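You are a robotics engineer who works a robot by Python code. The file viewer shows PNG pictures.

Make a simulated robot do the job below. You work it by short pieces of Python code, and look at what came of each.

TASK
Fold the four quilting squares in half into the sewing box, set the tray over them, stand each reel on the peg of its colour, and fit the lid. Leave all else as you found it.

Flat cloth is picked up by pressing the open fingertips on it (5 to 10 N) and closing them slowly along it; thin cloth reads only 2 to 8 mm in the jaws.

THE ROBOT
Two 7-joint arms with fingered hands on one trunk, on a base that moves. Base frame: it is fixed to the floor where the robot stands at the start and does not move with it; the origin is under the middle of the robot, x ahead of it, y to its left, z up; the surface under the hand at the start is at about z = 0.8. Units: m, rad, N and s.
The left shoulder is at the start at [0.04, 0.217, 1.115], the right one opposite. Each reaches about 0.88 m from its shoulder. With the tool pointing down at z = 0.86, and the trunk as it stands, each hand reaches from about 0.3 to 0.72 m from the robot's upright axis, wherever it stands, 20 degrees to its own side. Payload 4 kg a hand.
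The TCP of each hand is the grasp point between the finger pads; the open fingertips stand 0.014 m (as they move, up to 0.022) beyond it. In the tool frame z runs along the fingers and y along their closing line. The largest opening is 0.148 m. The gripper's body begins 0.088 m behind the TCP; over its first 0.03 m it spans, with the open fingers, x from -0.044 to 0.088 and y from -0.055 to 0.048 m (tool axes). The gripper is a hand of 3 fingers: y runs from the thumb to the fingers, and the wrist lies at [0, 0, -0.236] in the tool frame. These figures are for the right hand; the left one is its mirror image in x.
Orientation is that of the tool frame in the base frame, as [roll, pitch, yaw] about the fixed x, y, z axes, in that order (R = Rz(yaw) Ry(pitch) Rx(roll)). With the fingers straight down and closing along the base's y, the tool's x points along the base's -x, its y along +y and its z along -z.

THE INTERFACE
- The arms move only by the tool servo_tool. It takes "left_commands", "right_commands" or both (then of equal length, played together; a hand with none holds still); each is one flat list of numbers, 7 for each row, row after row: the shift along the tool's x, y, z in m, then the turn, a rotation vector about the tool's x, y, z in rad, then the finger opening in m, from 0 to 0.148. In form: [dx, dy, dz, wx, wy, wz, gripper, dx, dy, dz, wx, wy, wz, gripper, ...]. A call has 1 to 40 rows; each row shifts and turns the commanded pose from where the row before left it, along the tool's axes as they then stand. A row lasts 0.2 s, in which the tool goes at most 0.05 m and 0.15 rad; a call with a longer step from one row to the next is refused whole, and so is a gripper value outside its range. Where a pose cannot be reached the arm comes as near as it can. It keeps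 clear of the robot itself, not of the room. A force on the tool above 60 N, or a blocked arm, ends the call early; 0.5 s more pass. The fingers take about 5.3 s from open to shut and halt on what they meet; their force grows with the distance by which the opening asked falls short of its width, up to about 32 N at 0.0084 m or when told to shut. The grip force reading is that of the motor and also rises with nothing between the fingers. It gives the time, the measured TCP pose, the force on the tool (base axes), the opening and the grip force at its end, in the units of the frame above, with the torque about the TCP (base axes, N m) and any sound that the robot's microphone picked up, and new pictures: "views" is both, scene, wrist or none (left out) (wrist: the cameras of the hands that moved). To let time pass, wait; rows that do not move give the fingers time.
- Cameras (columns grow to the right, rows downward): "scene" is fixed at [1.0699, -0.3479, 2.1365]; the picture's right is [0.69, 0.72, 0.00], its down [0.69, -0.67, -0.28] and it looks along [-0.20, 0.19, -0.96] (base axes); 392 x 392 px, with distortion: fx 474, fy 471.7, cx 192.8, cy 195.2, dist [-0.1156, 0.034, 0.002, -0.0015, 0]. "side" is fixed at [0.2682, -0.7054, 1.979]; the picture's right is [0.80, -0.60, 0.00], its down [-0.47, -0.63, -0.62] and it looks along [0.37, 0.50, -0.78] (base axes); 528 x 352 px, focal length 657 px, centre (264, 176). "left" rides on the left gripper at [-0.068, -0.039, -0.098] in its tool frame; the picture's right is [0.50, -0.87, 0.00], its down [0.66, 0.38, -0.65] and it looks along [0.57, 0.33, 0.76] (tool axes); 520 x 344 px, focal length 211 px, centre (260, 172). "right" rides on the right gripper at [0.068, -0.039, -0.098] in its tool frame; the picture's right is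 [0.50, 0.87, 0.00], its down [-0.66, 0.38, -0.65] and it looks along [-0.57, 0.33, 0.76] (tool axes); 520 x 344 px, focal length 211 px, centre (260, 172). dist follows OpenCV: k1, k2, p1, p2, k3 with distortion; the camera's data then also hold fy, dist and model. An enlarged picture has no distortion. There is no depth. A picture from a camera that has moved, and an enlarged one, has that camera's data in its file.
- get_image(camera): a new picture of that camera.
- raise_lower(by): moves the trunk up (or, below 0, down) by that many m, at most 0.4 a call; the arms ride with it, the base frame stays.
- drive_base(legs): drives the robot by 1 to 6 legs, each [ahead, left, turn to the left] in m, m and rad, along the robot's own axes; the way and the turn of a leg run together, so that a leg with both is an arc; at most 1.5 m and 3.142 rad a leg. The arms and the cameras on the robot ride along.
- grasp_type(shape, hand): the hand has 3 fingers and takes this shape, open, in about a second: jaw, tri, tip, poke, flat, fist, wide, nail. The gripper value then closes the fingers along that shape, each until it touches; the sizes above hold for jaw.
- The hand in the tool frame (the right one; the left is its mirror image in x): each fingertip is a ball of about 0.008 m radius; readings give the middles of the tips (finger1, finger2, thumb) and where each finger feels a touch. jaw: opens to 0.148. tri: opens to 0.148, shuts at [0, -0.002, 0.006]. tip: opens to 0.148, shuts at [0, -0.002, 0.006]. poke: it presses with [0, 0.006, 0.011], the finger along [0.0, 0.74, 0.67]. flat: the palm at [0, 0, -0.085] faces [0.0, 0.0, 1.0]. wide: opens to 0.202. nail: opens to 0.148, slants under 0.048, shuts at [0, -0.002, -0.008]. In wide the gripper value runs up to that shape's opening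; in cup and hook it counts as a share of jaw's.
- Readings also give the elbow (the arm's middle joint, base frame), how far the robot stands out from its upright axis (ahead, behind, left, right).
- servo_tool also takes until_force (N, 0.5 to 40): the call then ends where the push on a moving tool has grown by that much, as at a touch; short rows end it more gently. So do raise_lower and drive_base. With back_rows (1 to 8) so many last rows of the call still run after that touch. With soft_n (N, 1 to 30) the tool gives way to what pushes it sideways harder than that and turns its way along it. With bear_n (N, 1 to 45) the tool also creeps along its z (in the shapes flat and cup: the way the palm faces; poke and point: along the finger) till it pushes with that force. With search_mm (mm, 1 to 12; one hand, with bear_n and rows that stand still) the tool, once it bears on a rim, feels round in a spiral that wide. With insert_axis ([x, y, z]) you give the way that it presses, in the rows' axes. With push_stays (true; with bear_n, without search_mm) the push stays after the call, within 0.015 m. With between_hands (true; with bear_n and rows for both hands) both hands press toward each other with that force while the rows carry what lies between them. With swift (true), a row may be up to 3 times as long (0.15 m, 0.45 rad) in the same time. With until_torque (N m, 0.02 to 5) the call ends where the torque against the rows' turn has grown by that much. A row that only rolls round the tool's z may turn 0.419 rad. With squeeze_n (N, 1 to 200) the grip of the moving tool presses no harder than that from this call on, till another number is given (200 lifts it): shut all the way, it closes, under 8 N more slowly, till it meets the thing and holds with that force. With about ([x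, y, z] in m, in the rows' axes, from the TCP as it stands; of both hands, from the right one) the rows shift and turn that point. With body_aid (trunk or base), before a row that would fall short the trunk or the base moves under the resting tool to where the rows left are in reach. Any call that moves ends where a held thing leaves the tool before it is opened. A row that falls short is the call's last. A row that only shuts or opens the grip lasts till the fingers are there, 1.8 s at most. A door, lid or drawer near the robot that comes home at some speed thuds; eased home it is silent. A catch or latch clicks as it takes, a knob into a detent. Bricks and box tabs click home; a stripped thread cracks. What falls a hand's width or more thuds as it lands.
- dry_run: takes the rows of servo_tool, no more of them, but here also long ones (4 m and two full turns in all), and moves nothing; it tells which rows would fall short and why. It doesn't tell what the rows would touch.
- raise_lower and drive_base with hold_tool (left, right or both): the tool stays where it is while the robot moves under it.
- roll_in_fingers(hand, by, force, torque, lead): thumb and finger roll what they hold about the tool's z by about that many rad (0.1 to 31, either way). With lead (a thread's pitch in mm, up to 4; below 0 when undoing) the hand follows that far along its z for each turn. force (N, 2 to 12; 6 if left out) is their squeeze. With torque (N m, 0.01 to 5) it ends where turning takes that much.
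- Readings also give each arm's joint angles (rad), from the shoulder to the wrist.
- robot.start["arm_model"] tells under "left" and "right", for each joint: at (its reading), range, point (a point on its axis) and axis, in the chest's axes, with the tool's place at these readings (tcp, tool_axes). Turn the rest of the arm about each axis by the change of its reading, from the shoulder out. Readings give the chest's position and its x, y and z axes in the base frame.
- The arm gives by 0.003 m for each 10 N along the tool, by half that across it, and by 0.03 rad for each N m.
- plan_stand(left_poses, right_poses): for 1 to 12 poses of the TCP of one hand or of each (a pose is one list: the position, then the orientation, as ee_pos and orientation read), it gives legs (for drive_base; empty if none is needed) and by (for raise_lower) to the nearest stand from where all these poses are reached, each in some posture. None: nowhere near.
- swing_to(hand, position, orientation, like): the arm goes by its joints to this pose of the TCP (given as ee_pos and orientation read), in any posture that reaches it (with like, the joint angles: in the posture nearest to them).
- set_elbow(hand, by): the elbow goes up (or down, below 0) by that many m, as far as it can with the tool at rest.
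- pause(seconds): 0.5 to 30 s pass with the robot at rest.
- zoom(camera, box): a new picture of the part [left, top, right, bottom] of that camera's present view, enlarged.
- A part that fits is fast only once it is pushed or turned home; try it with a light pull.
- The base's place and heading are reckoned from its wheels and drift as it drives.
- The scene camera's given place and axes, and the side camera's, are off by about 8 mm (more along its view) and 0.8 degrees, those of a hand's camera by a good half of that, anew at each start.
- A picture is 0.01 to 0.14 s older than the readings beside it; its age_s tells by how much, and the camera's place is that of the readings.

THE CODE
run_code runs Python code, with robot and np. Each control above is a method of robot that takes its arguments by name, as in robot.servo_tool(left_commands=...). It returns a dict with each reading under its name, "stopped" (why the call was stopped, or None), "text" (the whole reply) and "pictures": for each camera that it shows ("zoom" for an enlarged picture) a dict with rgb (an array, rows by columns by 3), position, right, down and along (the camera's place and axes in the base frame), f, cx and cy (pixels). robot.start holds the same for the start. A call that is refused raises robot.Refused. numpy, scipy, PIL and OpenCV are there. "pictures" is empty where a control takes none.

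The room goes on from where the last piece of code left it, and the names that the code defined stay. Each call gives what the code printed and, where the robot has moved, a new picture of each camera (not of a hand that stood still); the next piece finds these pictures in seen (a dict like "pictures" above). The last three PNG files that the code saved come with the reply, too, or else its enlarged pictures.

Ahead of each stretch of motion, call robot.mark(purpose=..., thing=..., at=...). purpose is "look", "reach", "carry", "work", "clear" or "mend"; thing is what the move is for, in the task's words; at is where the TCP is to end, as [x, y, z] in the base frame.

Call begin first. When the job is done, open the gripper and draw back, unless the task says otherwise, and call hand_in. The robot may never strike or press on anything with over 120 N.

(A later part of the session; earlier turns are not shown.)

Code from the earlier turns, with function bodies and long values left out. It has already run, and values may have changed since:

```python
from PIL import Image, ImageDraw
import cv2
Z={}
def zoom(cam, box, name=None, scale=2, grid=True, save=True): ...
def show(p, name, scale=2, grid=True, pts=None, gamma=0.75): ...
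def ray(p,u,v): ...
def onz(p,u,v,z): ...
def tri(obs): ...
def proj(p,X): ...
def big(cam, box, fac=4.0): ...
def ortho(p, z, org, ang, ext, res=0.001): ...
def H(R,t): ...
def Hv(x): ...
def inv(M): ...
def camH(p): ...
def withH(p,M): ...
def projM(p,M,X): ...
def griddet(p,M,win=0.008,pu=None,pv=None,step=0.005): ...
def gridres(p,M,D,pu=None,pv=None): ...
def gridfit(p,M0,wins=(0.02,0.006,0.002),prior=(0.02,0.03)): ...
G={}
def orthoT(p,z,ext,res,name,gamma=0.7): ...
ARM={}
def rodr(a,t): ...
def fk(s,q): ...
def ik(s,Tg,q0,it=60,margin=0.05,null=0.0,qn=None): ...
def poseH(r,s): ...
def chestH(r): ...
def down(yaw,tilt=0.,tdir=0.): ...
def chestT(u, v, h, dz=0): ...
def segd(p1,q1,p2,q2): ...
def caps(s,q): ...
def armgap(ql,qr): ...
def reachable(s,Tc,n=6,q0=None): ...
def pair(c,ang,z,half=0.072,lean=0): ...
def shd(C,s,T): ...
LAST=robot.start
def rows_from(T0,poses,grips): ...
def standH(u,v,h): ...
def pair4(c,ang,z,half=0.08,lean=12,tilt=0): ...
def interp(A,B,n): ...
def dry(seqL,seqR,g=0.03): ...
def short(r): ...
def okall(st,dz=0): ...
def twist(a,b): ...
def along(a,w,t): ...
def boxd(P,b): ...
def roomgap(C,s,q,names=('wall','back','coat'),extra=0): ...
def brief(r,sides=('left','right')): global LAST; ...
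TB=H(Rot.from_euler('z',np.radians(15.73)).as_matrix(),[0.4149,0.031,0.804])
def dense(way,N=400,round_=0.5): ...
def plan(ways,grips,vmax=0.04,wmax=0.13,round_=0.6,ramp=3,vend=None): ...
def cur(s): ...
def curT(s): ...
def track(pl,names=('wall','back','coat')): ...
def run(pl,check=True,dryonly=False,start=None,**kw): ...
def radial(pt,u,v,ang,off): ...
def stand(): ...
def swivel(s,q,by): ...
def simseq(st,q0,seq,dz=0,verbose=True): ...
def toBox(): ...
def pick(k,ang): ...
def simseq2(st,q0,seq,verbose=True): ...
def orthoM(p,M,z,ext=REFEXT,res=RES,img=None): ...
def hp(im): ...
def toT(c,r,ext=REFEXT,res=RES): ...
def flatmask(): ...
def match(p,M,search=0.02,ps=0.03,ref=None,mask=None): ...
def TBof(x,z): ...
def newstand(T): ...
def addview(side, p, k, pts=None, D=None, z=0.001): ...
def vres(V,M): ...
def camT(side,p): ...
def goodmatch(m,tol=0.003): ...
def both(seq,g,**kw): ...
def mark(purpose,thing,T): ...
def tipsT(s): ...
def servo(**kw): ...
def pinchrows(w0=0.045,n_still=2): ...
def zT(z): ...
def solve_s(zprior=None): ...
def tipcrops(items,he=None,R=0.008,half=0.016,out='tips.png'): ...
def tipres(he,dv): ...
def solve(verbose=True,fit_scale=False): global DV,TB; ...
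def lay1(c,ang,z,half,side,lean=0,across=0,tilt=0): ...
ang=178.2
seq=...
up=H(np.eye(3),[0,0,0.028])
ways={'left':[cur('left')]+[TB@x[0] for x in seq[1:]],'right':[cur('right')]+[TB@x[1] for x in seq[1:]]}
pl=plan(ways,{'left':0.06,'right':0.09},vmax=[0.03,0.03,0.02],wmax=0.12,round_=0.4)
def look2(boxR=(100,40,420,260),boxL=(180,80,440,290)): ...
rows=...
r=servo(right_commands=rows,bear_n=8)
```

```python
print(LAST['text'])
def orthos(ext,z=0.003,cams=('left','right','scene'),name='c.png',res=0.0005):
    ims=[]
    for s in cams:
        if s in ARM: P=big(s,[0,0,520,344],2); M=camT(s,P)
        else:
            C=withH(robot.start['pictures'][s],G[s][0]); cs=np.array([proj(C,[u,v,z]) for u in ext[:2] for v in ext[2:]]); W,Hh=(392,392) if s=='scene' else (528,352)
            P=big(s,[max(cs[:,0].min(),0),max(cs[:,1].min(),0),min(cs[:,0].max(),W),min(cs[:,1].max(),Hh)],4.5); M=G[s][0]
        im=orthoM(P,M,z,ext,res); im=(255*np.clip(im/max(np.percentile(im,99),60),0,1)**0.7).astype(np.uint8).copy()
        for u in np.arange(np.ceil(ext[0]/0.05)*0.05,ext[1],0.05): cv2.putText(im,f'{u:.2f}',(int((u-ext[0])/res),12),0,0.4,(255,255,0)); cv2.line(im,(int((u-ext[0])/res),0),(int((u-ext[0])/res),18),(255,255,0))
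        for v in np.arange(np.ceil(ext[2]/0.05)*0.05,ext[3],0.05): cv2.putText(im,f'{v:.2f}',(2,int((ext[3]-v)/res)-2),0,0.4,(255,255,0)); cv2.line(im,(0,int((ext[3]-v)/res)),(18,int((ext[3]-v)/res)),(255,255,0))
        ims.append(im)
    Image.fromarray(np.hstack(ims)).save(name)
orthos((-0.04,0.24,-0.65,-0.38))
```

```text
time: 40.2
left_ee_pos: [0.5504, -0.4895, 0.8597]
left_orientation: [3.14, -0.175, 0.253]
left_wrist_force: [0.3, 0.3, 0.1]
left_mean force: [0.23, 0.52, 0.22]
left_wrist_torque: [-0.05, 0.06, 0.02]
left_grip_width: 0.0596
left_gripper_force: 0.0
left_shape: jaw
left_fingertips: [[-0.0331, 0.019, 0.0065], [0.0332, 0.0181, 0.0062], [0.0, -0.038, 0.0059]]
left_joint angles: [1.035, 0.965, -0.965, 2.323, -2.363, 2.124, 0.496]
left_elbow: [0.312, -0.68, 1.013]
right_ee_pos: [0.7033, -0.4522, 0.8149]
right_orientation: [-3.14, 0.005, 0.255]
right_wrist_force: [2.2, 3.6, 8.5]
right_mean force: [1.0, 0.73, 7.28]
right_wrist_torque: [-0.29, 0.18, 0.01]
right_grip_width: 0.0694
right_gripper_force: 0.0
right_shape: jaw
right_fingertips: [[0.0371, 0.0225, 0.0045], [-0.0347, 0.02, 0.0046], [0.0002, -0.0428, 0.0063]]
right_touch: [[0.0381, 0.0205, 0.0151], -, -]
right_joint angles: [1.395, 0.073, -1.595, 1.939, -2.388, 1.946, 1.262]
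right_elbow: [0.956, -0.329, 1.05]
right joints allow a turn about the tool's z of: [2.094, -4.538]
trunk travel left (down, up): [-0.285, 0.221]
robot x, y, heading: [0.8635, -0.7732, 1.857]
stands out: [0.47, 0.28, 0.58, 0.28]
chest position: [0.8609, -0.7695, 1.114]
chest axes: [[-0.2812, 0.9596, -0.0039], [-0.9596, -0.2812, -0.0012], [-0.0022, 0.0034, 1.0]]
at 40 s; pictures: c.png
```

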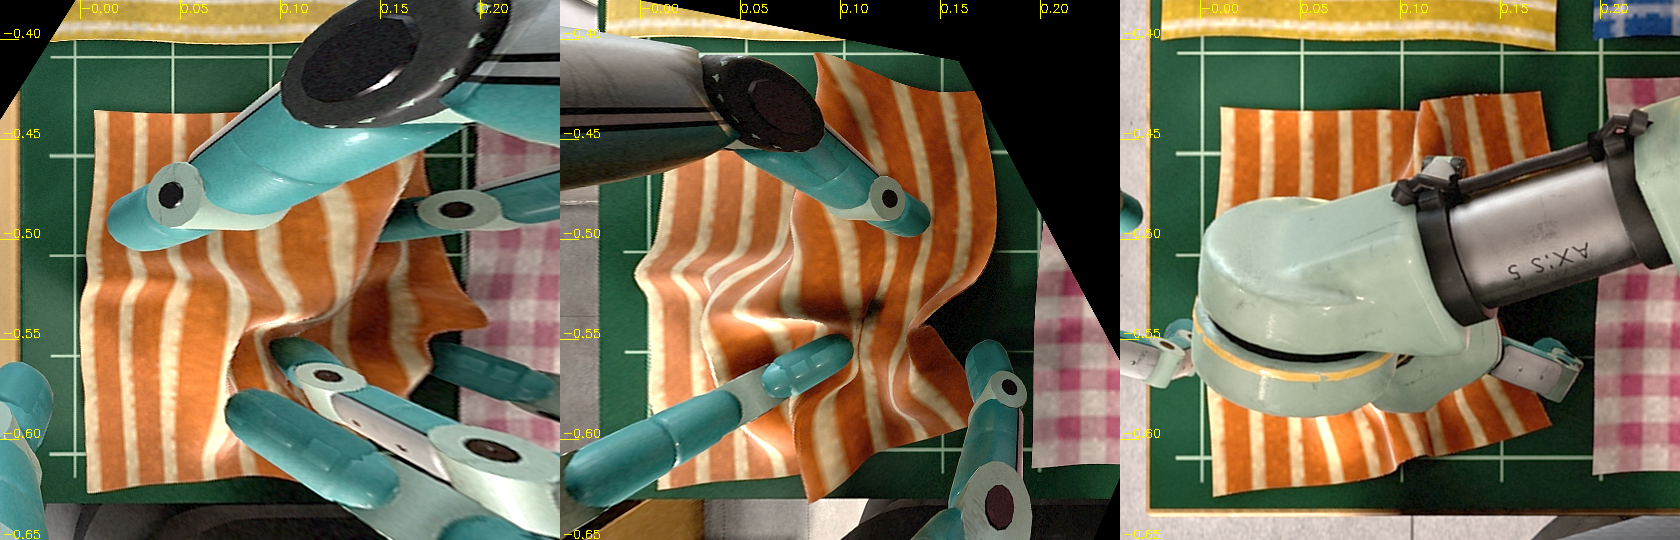

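```python
def zb(cam,box,name,scale=2):
    p=robot.zoom(camera=cam,box=[float(b) for b in box])['pictures']['zoom']; Z[name]=p
    im=p['rgb'].astype(float); im=255*np.clip(im/max(np.percentile(im,99.5),50),0,1)**0.7
    q=dict(p); q['rgb']=im.astype(np.uint8); show(q,name,scale,grid=False,gamma=1); return p
zb('left',(240,170,400,260),'a'); zb('right',(130,110,350,270),'b'); zb('scene',(0,195,110,305),'c')
```

```text
at 40 s; pictures: a.png, b.png, c.png
```

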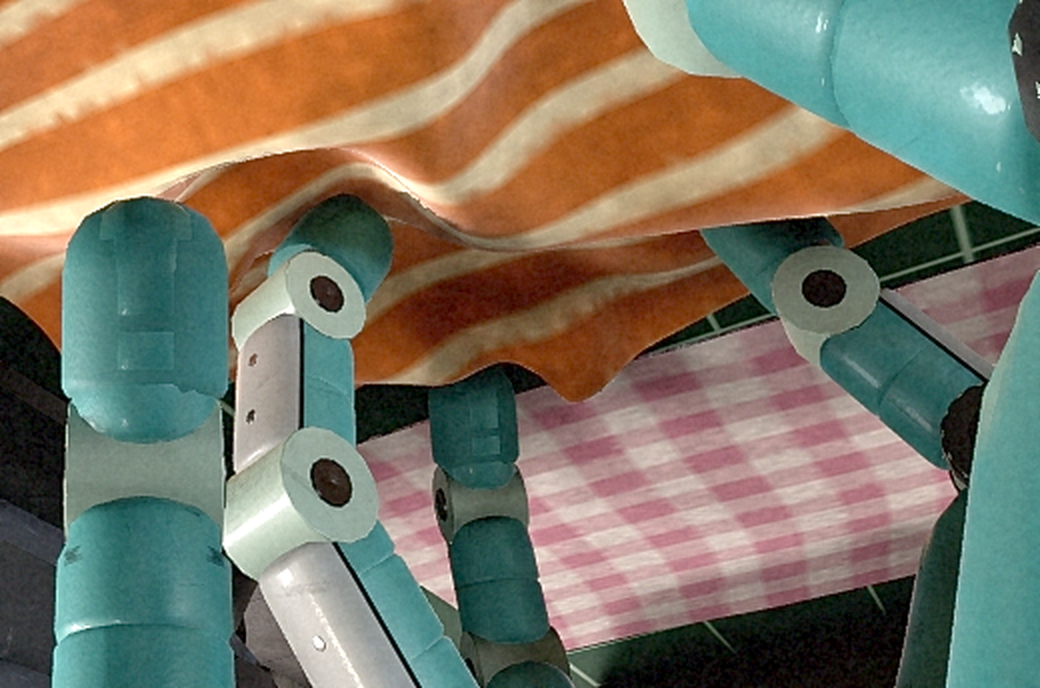

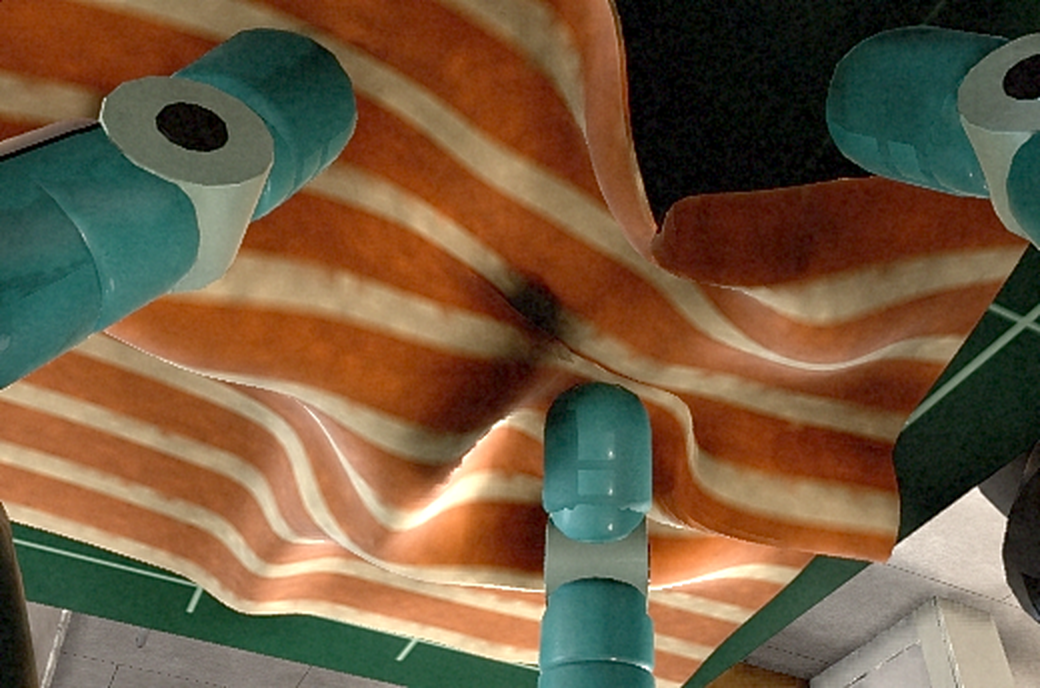

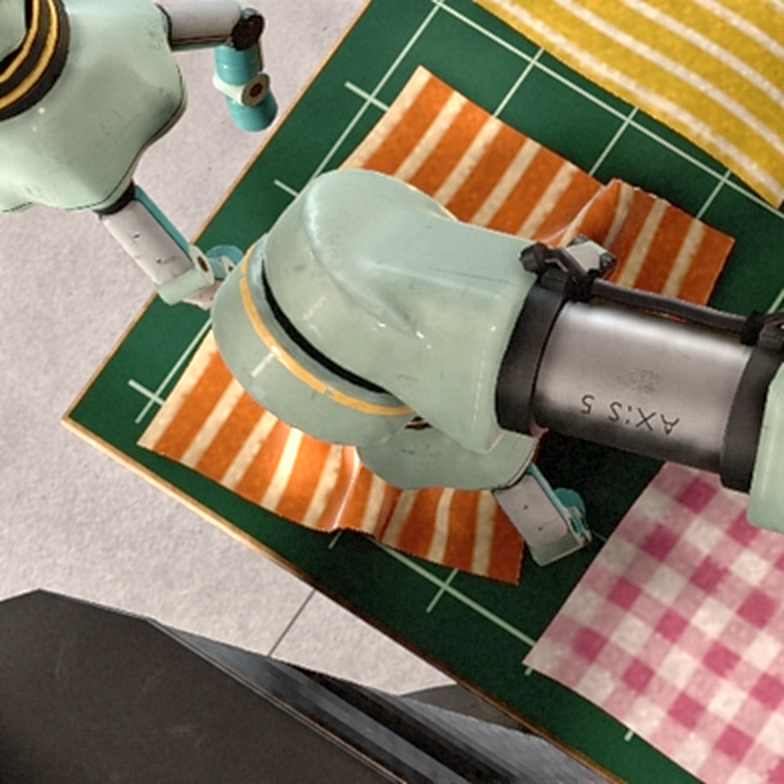

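```python
mark('work','orange quilting square',curT('right'))
rows=[0,0,0,0,0,0,0.05,0,0,0,0,0,0,0.035]
r=servo(right_commands=rows,bear_n=7)
print(tipsT('right'),r['right_fingertips'])
zb('left',(170,90,440,270),'a'); zb('right',(60,30,420,290),'b'); zb('scene',(0,195,110,305),'c')
```

```text
t 43.0 stopped: None | robot [0.8635, -0.7732, 1.857]
  right pos [ 0.7035 -0.4532  0.8128] F [1.8, 1.0, 12.3] T [-0.07, 0.05, -0.01] w 0.0114 gf 0.9 q [1.393, 0.072, -1.602, 1.939, -2.395, 1.944, 1.267] elb [0.955, -0.329, 1.049]
  >> right_touch: [[0.0087, 0.0027, 0.0136], -, -]
  >> right joints allow a turn about the tool's z of: [2.094, -4.538]
[[ 0.1467 -0.5432  0.009 ]
 [ 0.1288 -0.541   0.0101]
 [ 0.1381 -0.5297  0.0109]] [[0.0092, 0.0071, 0.0039], [-0.0088, 0.0054, 0.0028], [0.0002, -0.0062, 0.0021]]
at 44 s; pictures: scene, right, side, a.png, b.png, c.png
```

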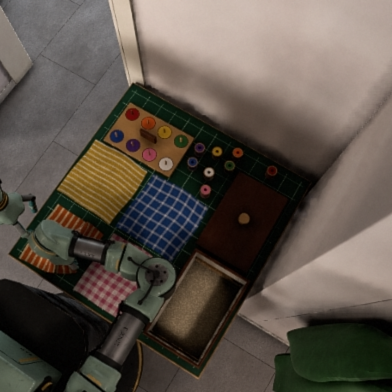

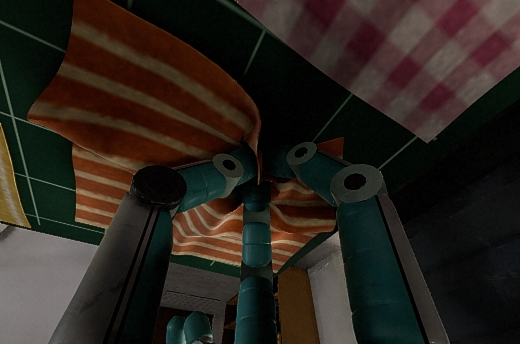

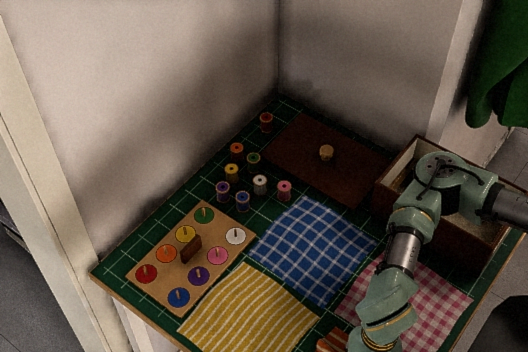

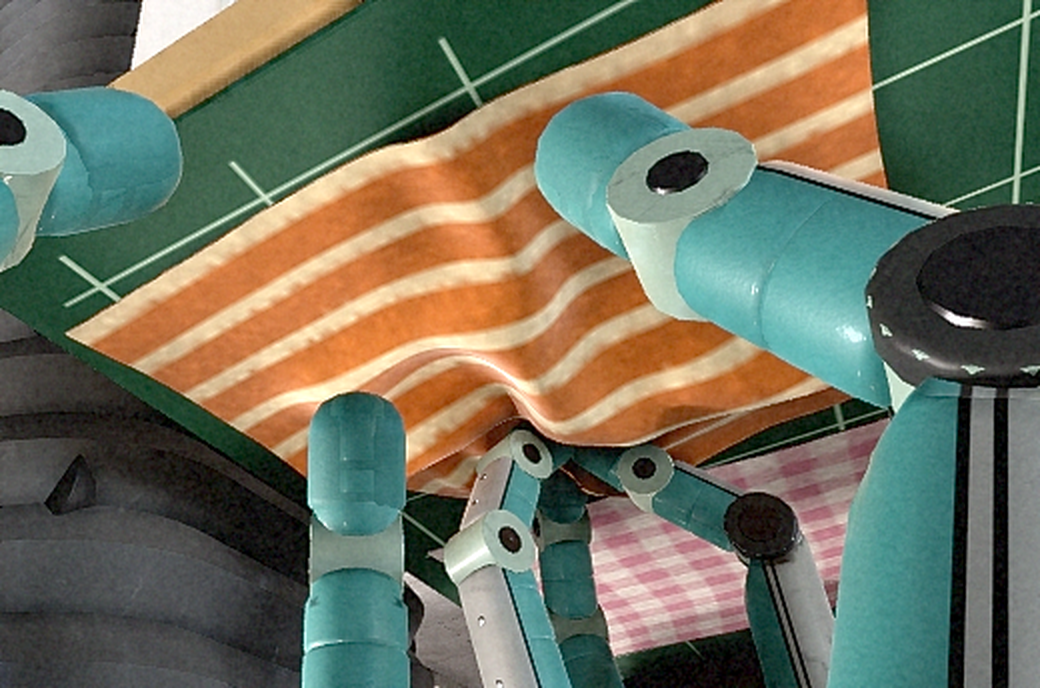

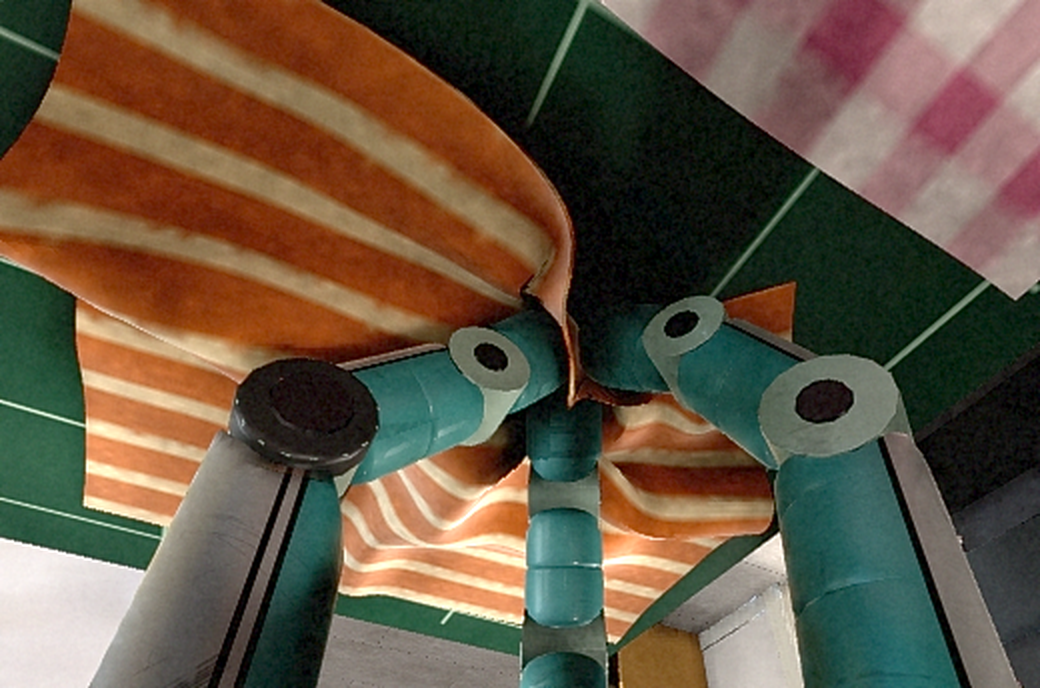

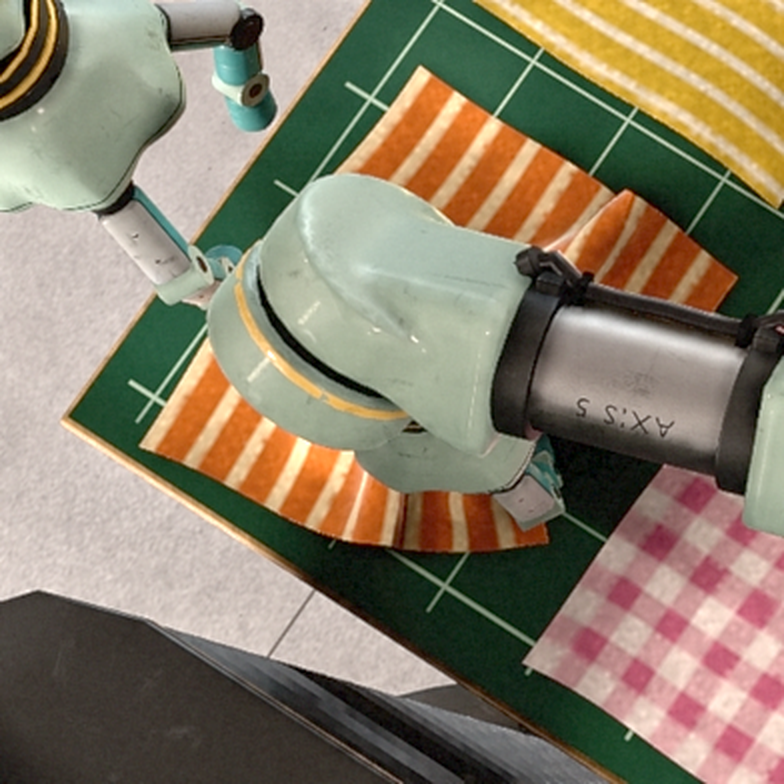

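```python
rows=[0,0,0,0,0,0,0.0, 0,0,-0.003,0,0,0,0.0, 0,0,-0.003,0,0,0,0.0]
r=servo(right_commands=rows)
print(tipsT('right'),r['right_fingertips'])
orthos((-0.04,0.24,-0.65,-0.38))
```

```text
t 47.7 stopped: None | robot [0.8635, -0.7732, 1.857]
  right pos [ 0.7035 -0.4535  0.8139] F [0.3, 0.0, 0.3] T [0.0, 0.05, -0.01] w 0.0098 gf 32.2 q [1.396, 0.072, -1.599, 1.943, -2.389, 1.946, 1.267] elb [0.955, -0.329, 1.05]
  >> right joints allow a turn about the tool's z of: [2.094, -4.538]
[[ 0.1448 -0.5431  0.0107]
 [ 0.1315 -0.5381  0.0117]
 [ 0.1381 -0.5314  0.0111]] [[0.0074, 0.0068, 0.0033], [-0.0061, 0.0021, 0.0024], [0.0003, -0.0047, 0.003]]
at 48 s; pictures: scene, side, c.png
```

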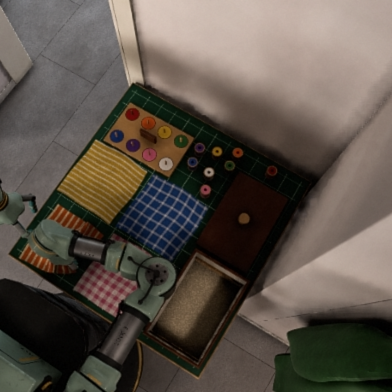

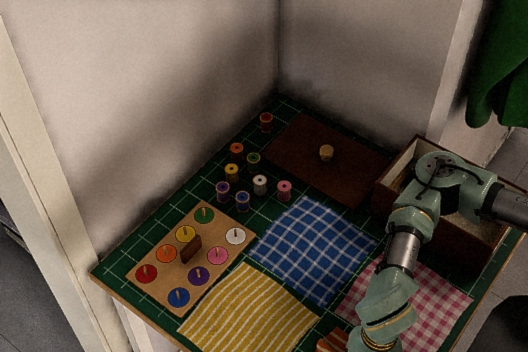

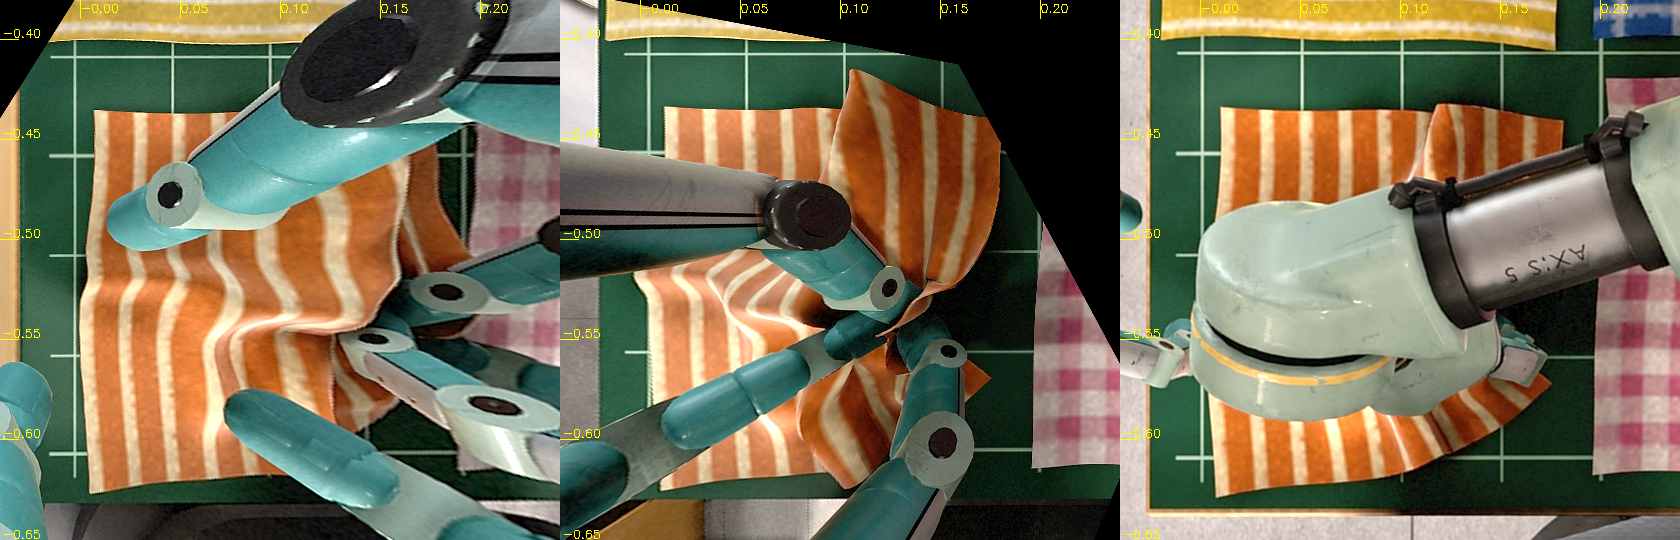

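```python
def one(s,seq,g,**kw): return plan({s:[cur(s)]+[TB@x for x in seq]},{s:g},**kw)
Lp=H(down(ang-30),[0.009,-0.526,0.024])
pl=one('left',[H(down(ang-24),[0.004,-0.526,0.05]),Lp],0.055,vmax=[0.03,0.02,0.015],wmax=0.11,ramp=2)
mark('reach','orange quilting square',Lp)
r=run(pl)
rows=[0,0,0.004,0,0,0,0.055]*2+[0,0,0,0,0,0,0.055]*3
r=servo(left_commands=rows,bear_n=7)
print(tipsT('left'),r['left_fingertips'])
```

```text
7 rows
t 50.4 stopped: None | robot [0.8635, -0.7732, 1.857]
  left pos [ 0.577  -0.4795  0.8239] F [0.5, 0.7, 0.0] T [-0.12, 0.08, 0.01] w 0.0541 gf 0.0 q [1.183, 0.806, -1.286, 2.318, -2.538, 2.178, 0.133] elb [0.339, -0.618, 1.019]
  >> left joints allow a turn about the tool's z of: [3.665, -3.142]
t 51.8 stopped: None | robot [0.8635, -0.7732, 1.857]
  left pos [ 0.5771 -0.4797  0.8148] F [0.5, -0.4, 7.4] T [-0.2, -0.07, 0.01] w 0.0553 gf 0.0 q [1.164, 0.808, -1.295, 2.309, -2.548, 2.155, 0.134] elb [0.339, -0.621, 1.014]
  >> left_touch: [[-0.03, 0.0187, 0.0154], -, -]
  >> left joints allow a turn about the tool's z of: [3.84, -3.142]
[[-0.0271 -0.5255  0.0087]
 [ 0.0249 -0.557   0.0105]
 [ 0.0279 -0.4972  0.0094]] [[-0.0309, 0.0187, 0.0062], [0.0299, 0.0179, 0.0045], [0.0008, -0.0344, 0.0056]]
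at 52 s; pictures: scene, left, side
```

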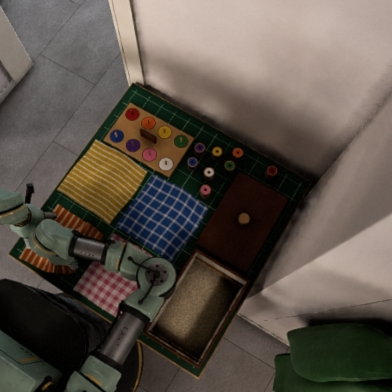

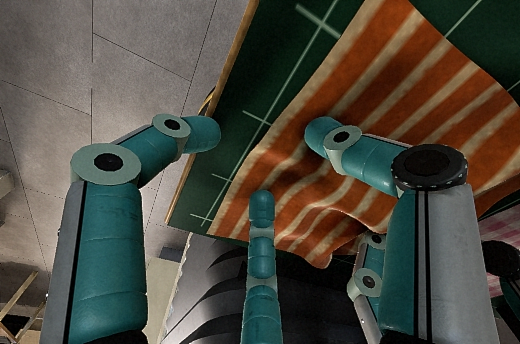

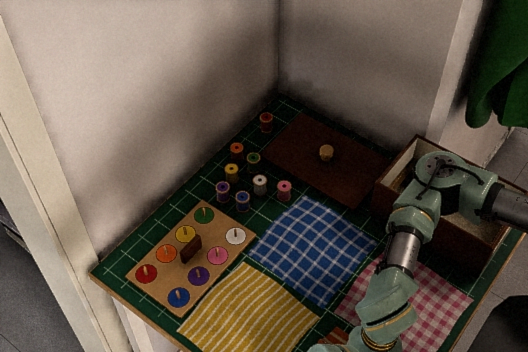

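```python
mark('work','orange quilting square',curT('left'))
rows=[0,0,0,0,0,0,0.0]*2
r=servo(left_commands=rows,bear_n=7)
print(tipsT('left'),r['left_fingertips'])
zb('left',(120,20,480,290),'a'); zb('scene',(0,195,110,305),'c')
```

```text
t 56.2 stopped: stopped in row 1 (left hand): the held thing left the tool; the commanded pose is now the measured one | robot [0.8635, -0.7732, 1.859]
  left pos [ 0.5765 -0.4818  0.8157] F [-1.4, -7.0, 14.0] T [-0.19, 0.18, -0.01] w 0.0708 gf 0.1 q [1.166, 0.81, -1.297, 2.314, -2.55, 2.159, 0.136] elb [0.338, -0.621, 1.014]
  >> left joints allow a turn about the tool's z of: [3.84, -3.142]
  >> stopped in row 1 (left hand): the held thing left the tool; the commanded pose is now the measured one
[[ 0.0191 -0.5292  0.0156]
 [ 0.0127 -0.5405  0.0102]
 [ 0.0163 -0.5149  0.009 ]] [[0.0103, -0.0048, 0.0002], [0.0109, 0.0082, 0.0057], [0.0004, -0.0154, 0.0068]]
at 57 s; pictures: scene, left, side, a.png, c.png
```

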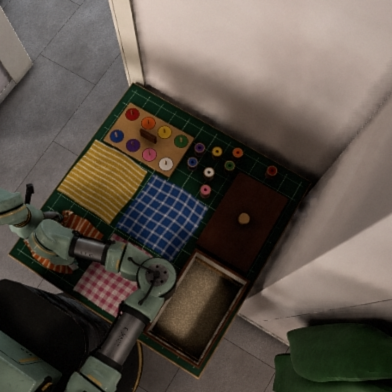

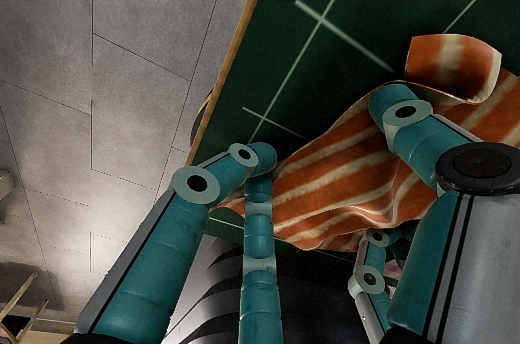

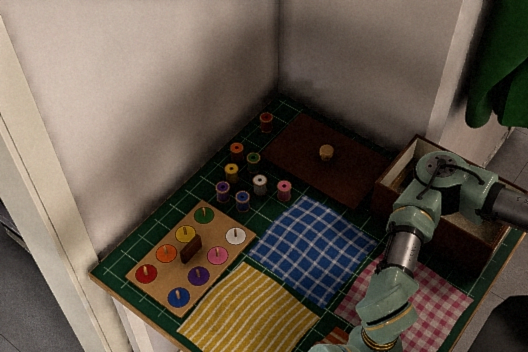

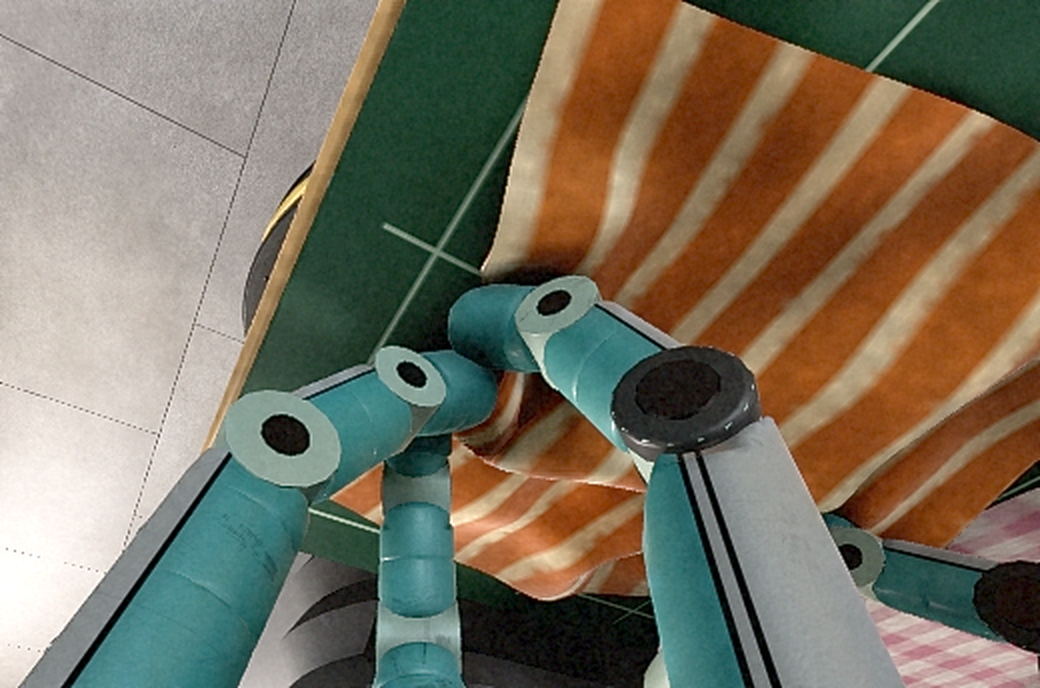

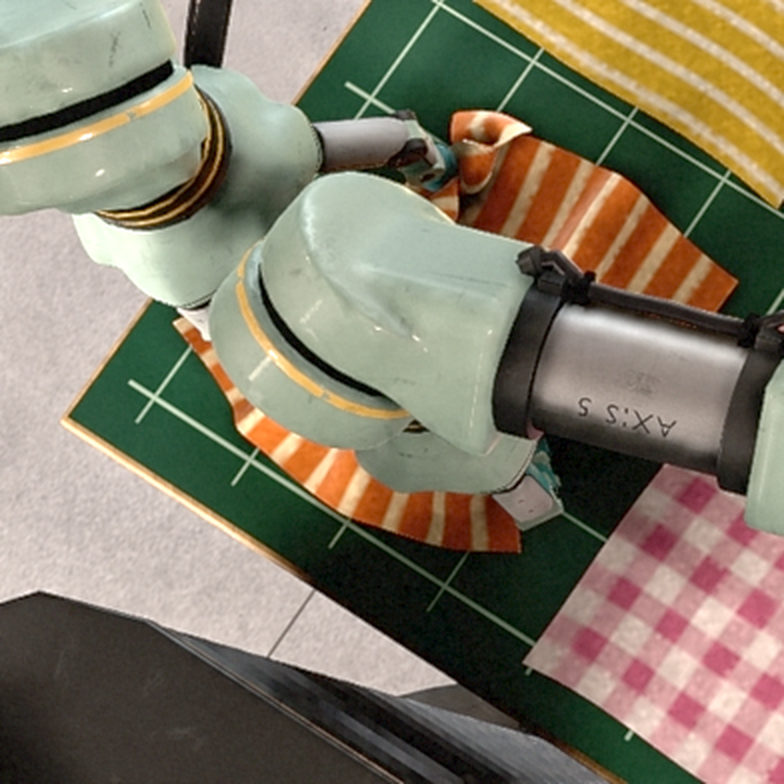

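```python
r=robot.pause(seconds=0.5); brief(r)
for s in ARM: print(r[s+'_fingertips'])
print(tipsT('left'))
orthos((-0.04,0.24,-0.65,-0.38)); zb('left',(120,0,520,290),'a')
```

```text
t 58.4 stopped: None | robot [0.8635, -0.7732, 1.857]
  left pos [ 0.5789 -0.4815  0.8181] F [4.1, -5.6, 15.5] T [-0.39, -0.18, -0.02] w 0.0185 gf 0.1 q [1.168, 0.806, -1.292, 2.309, -2.536, 2.159, 0.131] elb [0.339, -0.62, 1.015]
  right pos [ 0.7043 -0.4539  0.8145] F [-0.1, 0.3, -0.3] T [-0.04, -0.02, 0.0] w 0.0097 gf 32.3 q [1.396, 0.072, -1.599, 1.937, -2.386, 1.946, 1.264] elb [0.955, -0.329, 1.05]
  >> left_touch: [-, [0.0076, 0.003, 0.0172], -]
[[-0.002, -0.0019, 0.0066], [0.0066, 0.0072, 0.0095], [-0.0005, -0.0334, 0.0062]]
[[0.0074, 0.0068, 0.0033], [-0.0061, 0.0021, 0.0024], [0.0003, -0.0047, 0.003]]
[[ 0.0095 -0.5255  0.0116]
 [ 0.012  -0.5378  0.0088]
 [ 0.0276 -0.4997  0.012 ]]
at 60 s; pictures: scene, left, side, c.png, a.png
```

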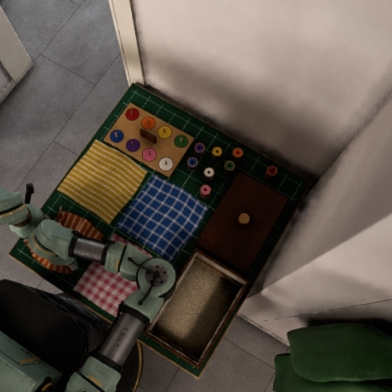

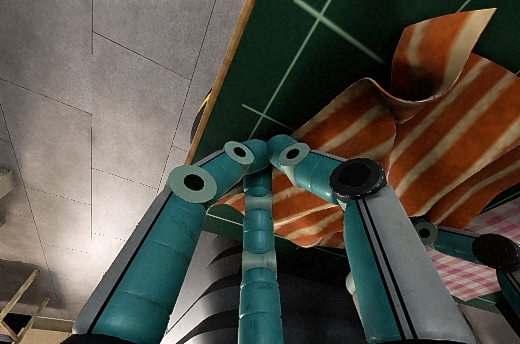

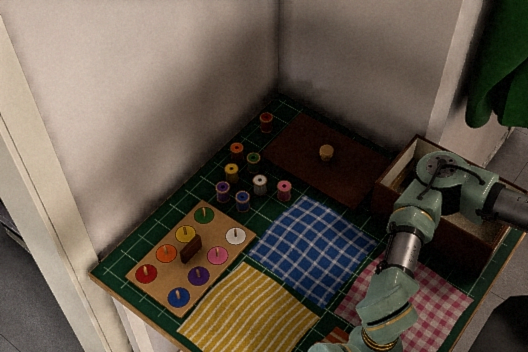

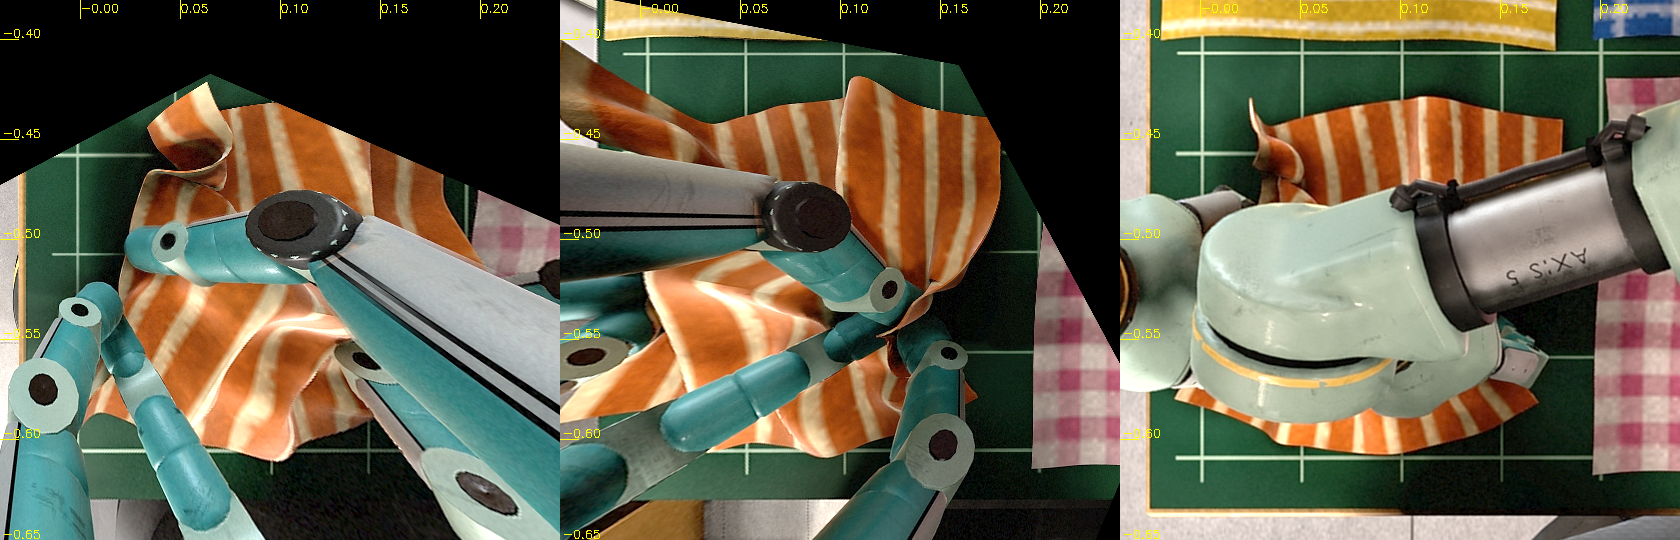

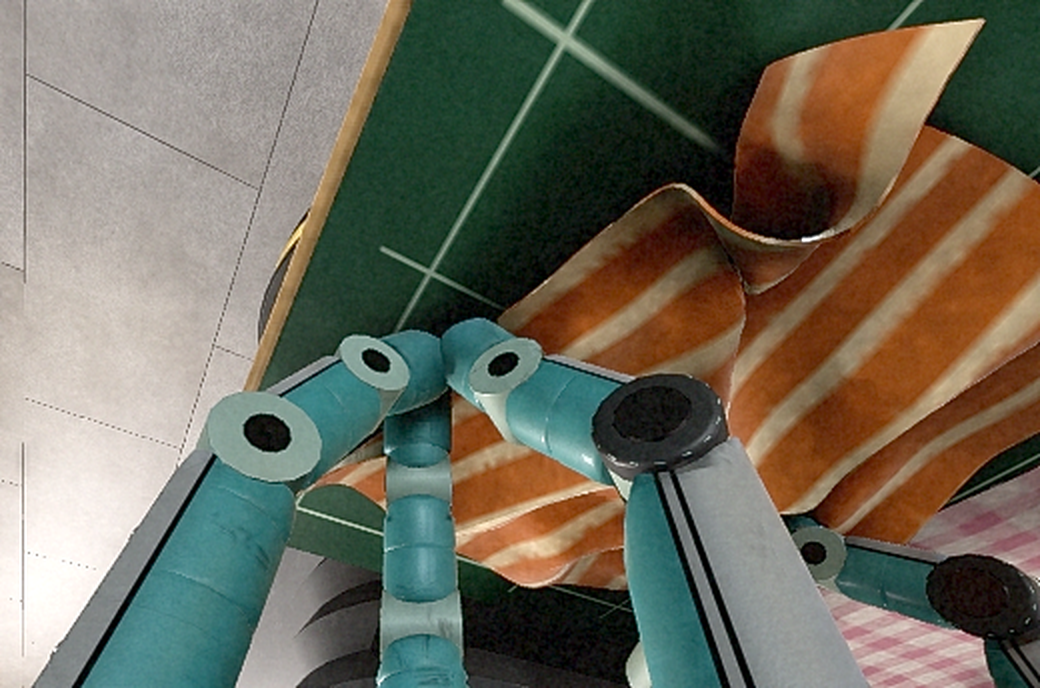

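```python
mark('mend','orange quilting square',H(np.eye(3),[0,0,0.03])@curT('left'))
rows=[0,0,-0.008,0,0,0,0.0]*4
r=servo(left_commands=rows)
print(tipsT('left'),r['left_fingertips'])
zb('left',(120,0,520,290),'a'); zb('right',(60,30,420,290),'b')
```

```text
t 61.6 stopped: None | robot [0.8635, -0.7732, 1.857]
  left pos [ 0.5771 -0.4799  0.8439] F [0.2, 0.7, -0.8] T [-0.12, 0.03, 0.0] w 0.0 gf 8.5 q [1.234, 0.805, -1.271, 2.33, -2.494, 2.208, 0.134] elb [0.337, -0.614, 1.032]
  >> left joints allow a turn about the tool's z of: [3.491, -3.142]
[[ 0.0021 -0.5254  0.0366]
 [ 0.0126 -0.5348  0.0356]
 [ 0.0135 -0.5199  0.0378]] [[-0.0061, 0.003, 0.0075], [0.0077, 0.0054, 0.0084], [0.0006, -0.0077, 0.0063]]
at 62 s; pictures: scene, left, side, a.png, b.png
```

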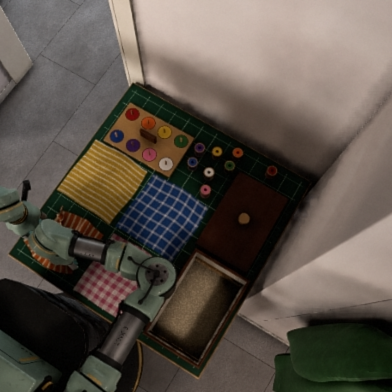

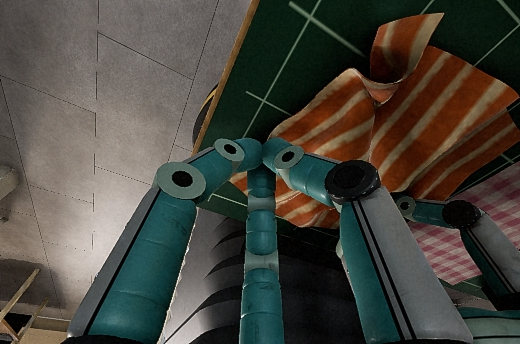

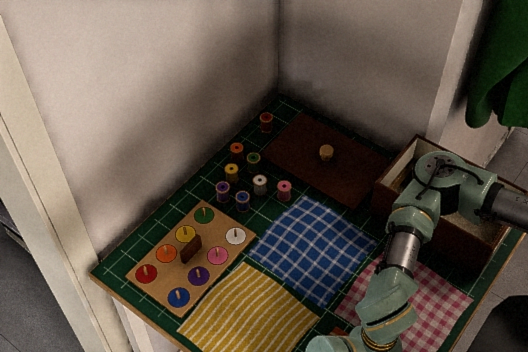

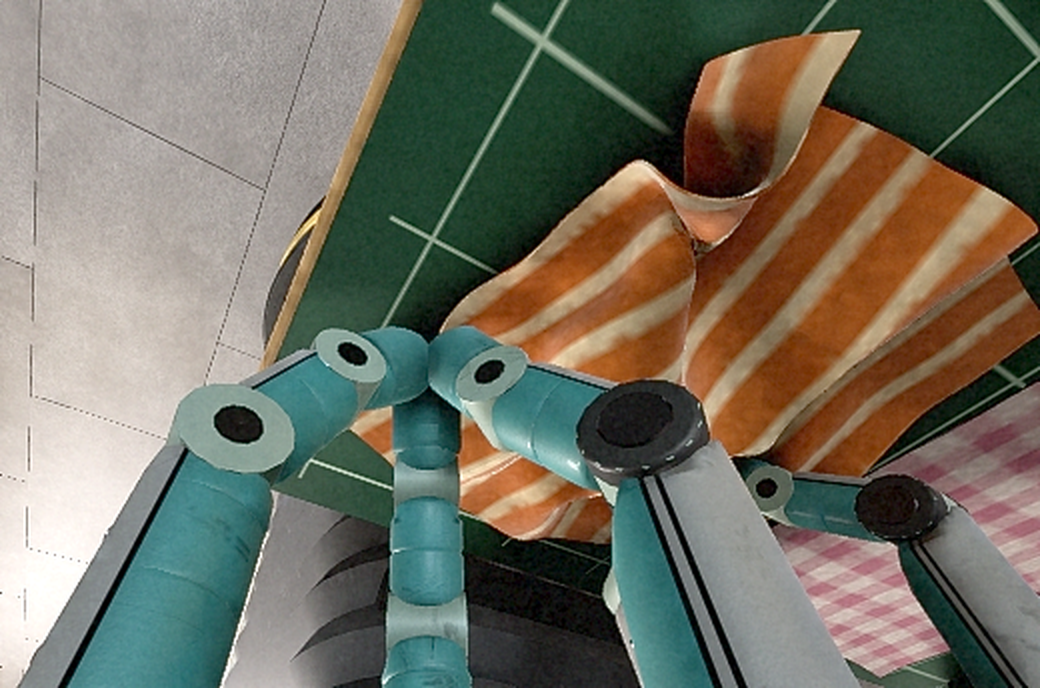

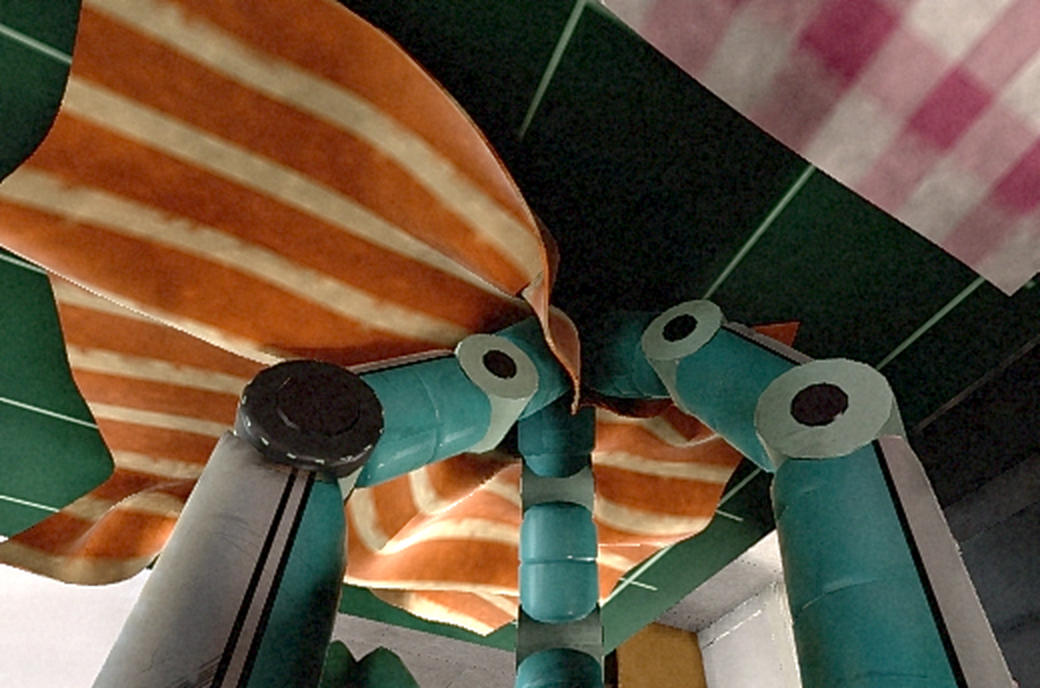

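```python
Rt=curT('right'); Lt=curT('left')
R2=H(Rt[:3,:3],[0.125,-0.53,0.075]); L2=H(down(ang),[-0.06,-0.53,0.08])
pl=plan({'left':[cur('left'),TB@L2],'right':[cur('right'),TB@R2]},{'left':0.03,'right':0.0},vmax=0.018,wmax=0.1,ramp=2)
mark('mend','orange quilting square',R2)
r=run(pl)
zb('left',(120,60,440,290),'a'); zb('right',(60,0,420,290),'b')
```

```text
7 rows
t 63.6 stopped: None | robot [0.8635, -0.7732, 1.857]
  left pos [ 0.5122 -0.5022  0.8802] F [0.6, 0.8, -0.7] T [-0.13, 0.1, 0.01] w 0.0298 gf 0.1 q [1.218, 1.002, -1.105, 2.335, -2.429, 2.288, 0.417] elb [0.304, -0.676, 1.051]
  right pos [ 0.6899 -0.4512  0.8747] F [0.1, -0.5, -0.5] T [0.09, 0.01, -0.02] w 0.0097 gf 32.2 q [1.511, 0.037, -1.515, 1.909, -2.285, 2.011, 1.23] elb [0.942, -0.328, 1.094]
  >> left joints allow a turn about the tool's z of: [3.665, -2.967]
  >> right joints allow a turn about the tool's z of: [2.094, -4.363]
at 64 s; pictures: scene, right, left, side, a.png, b.png
```

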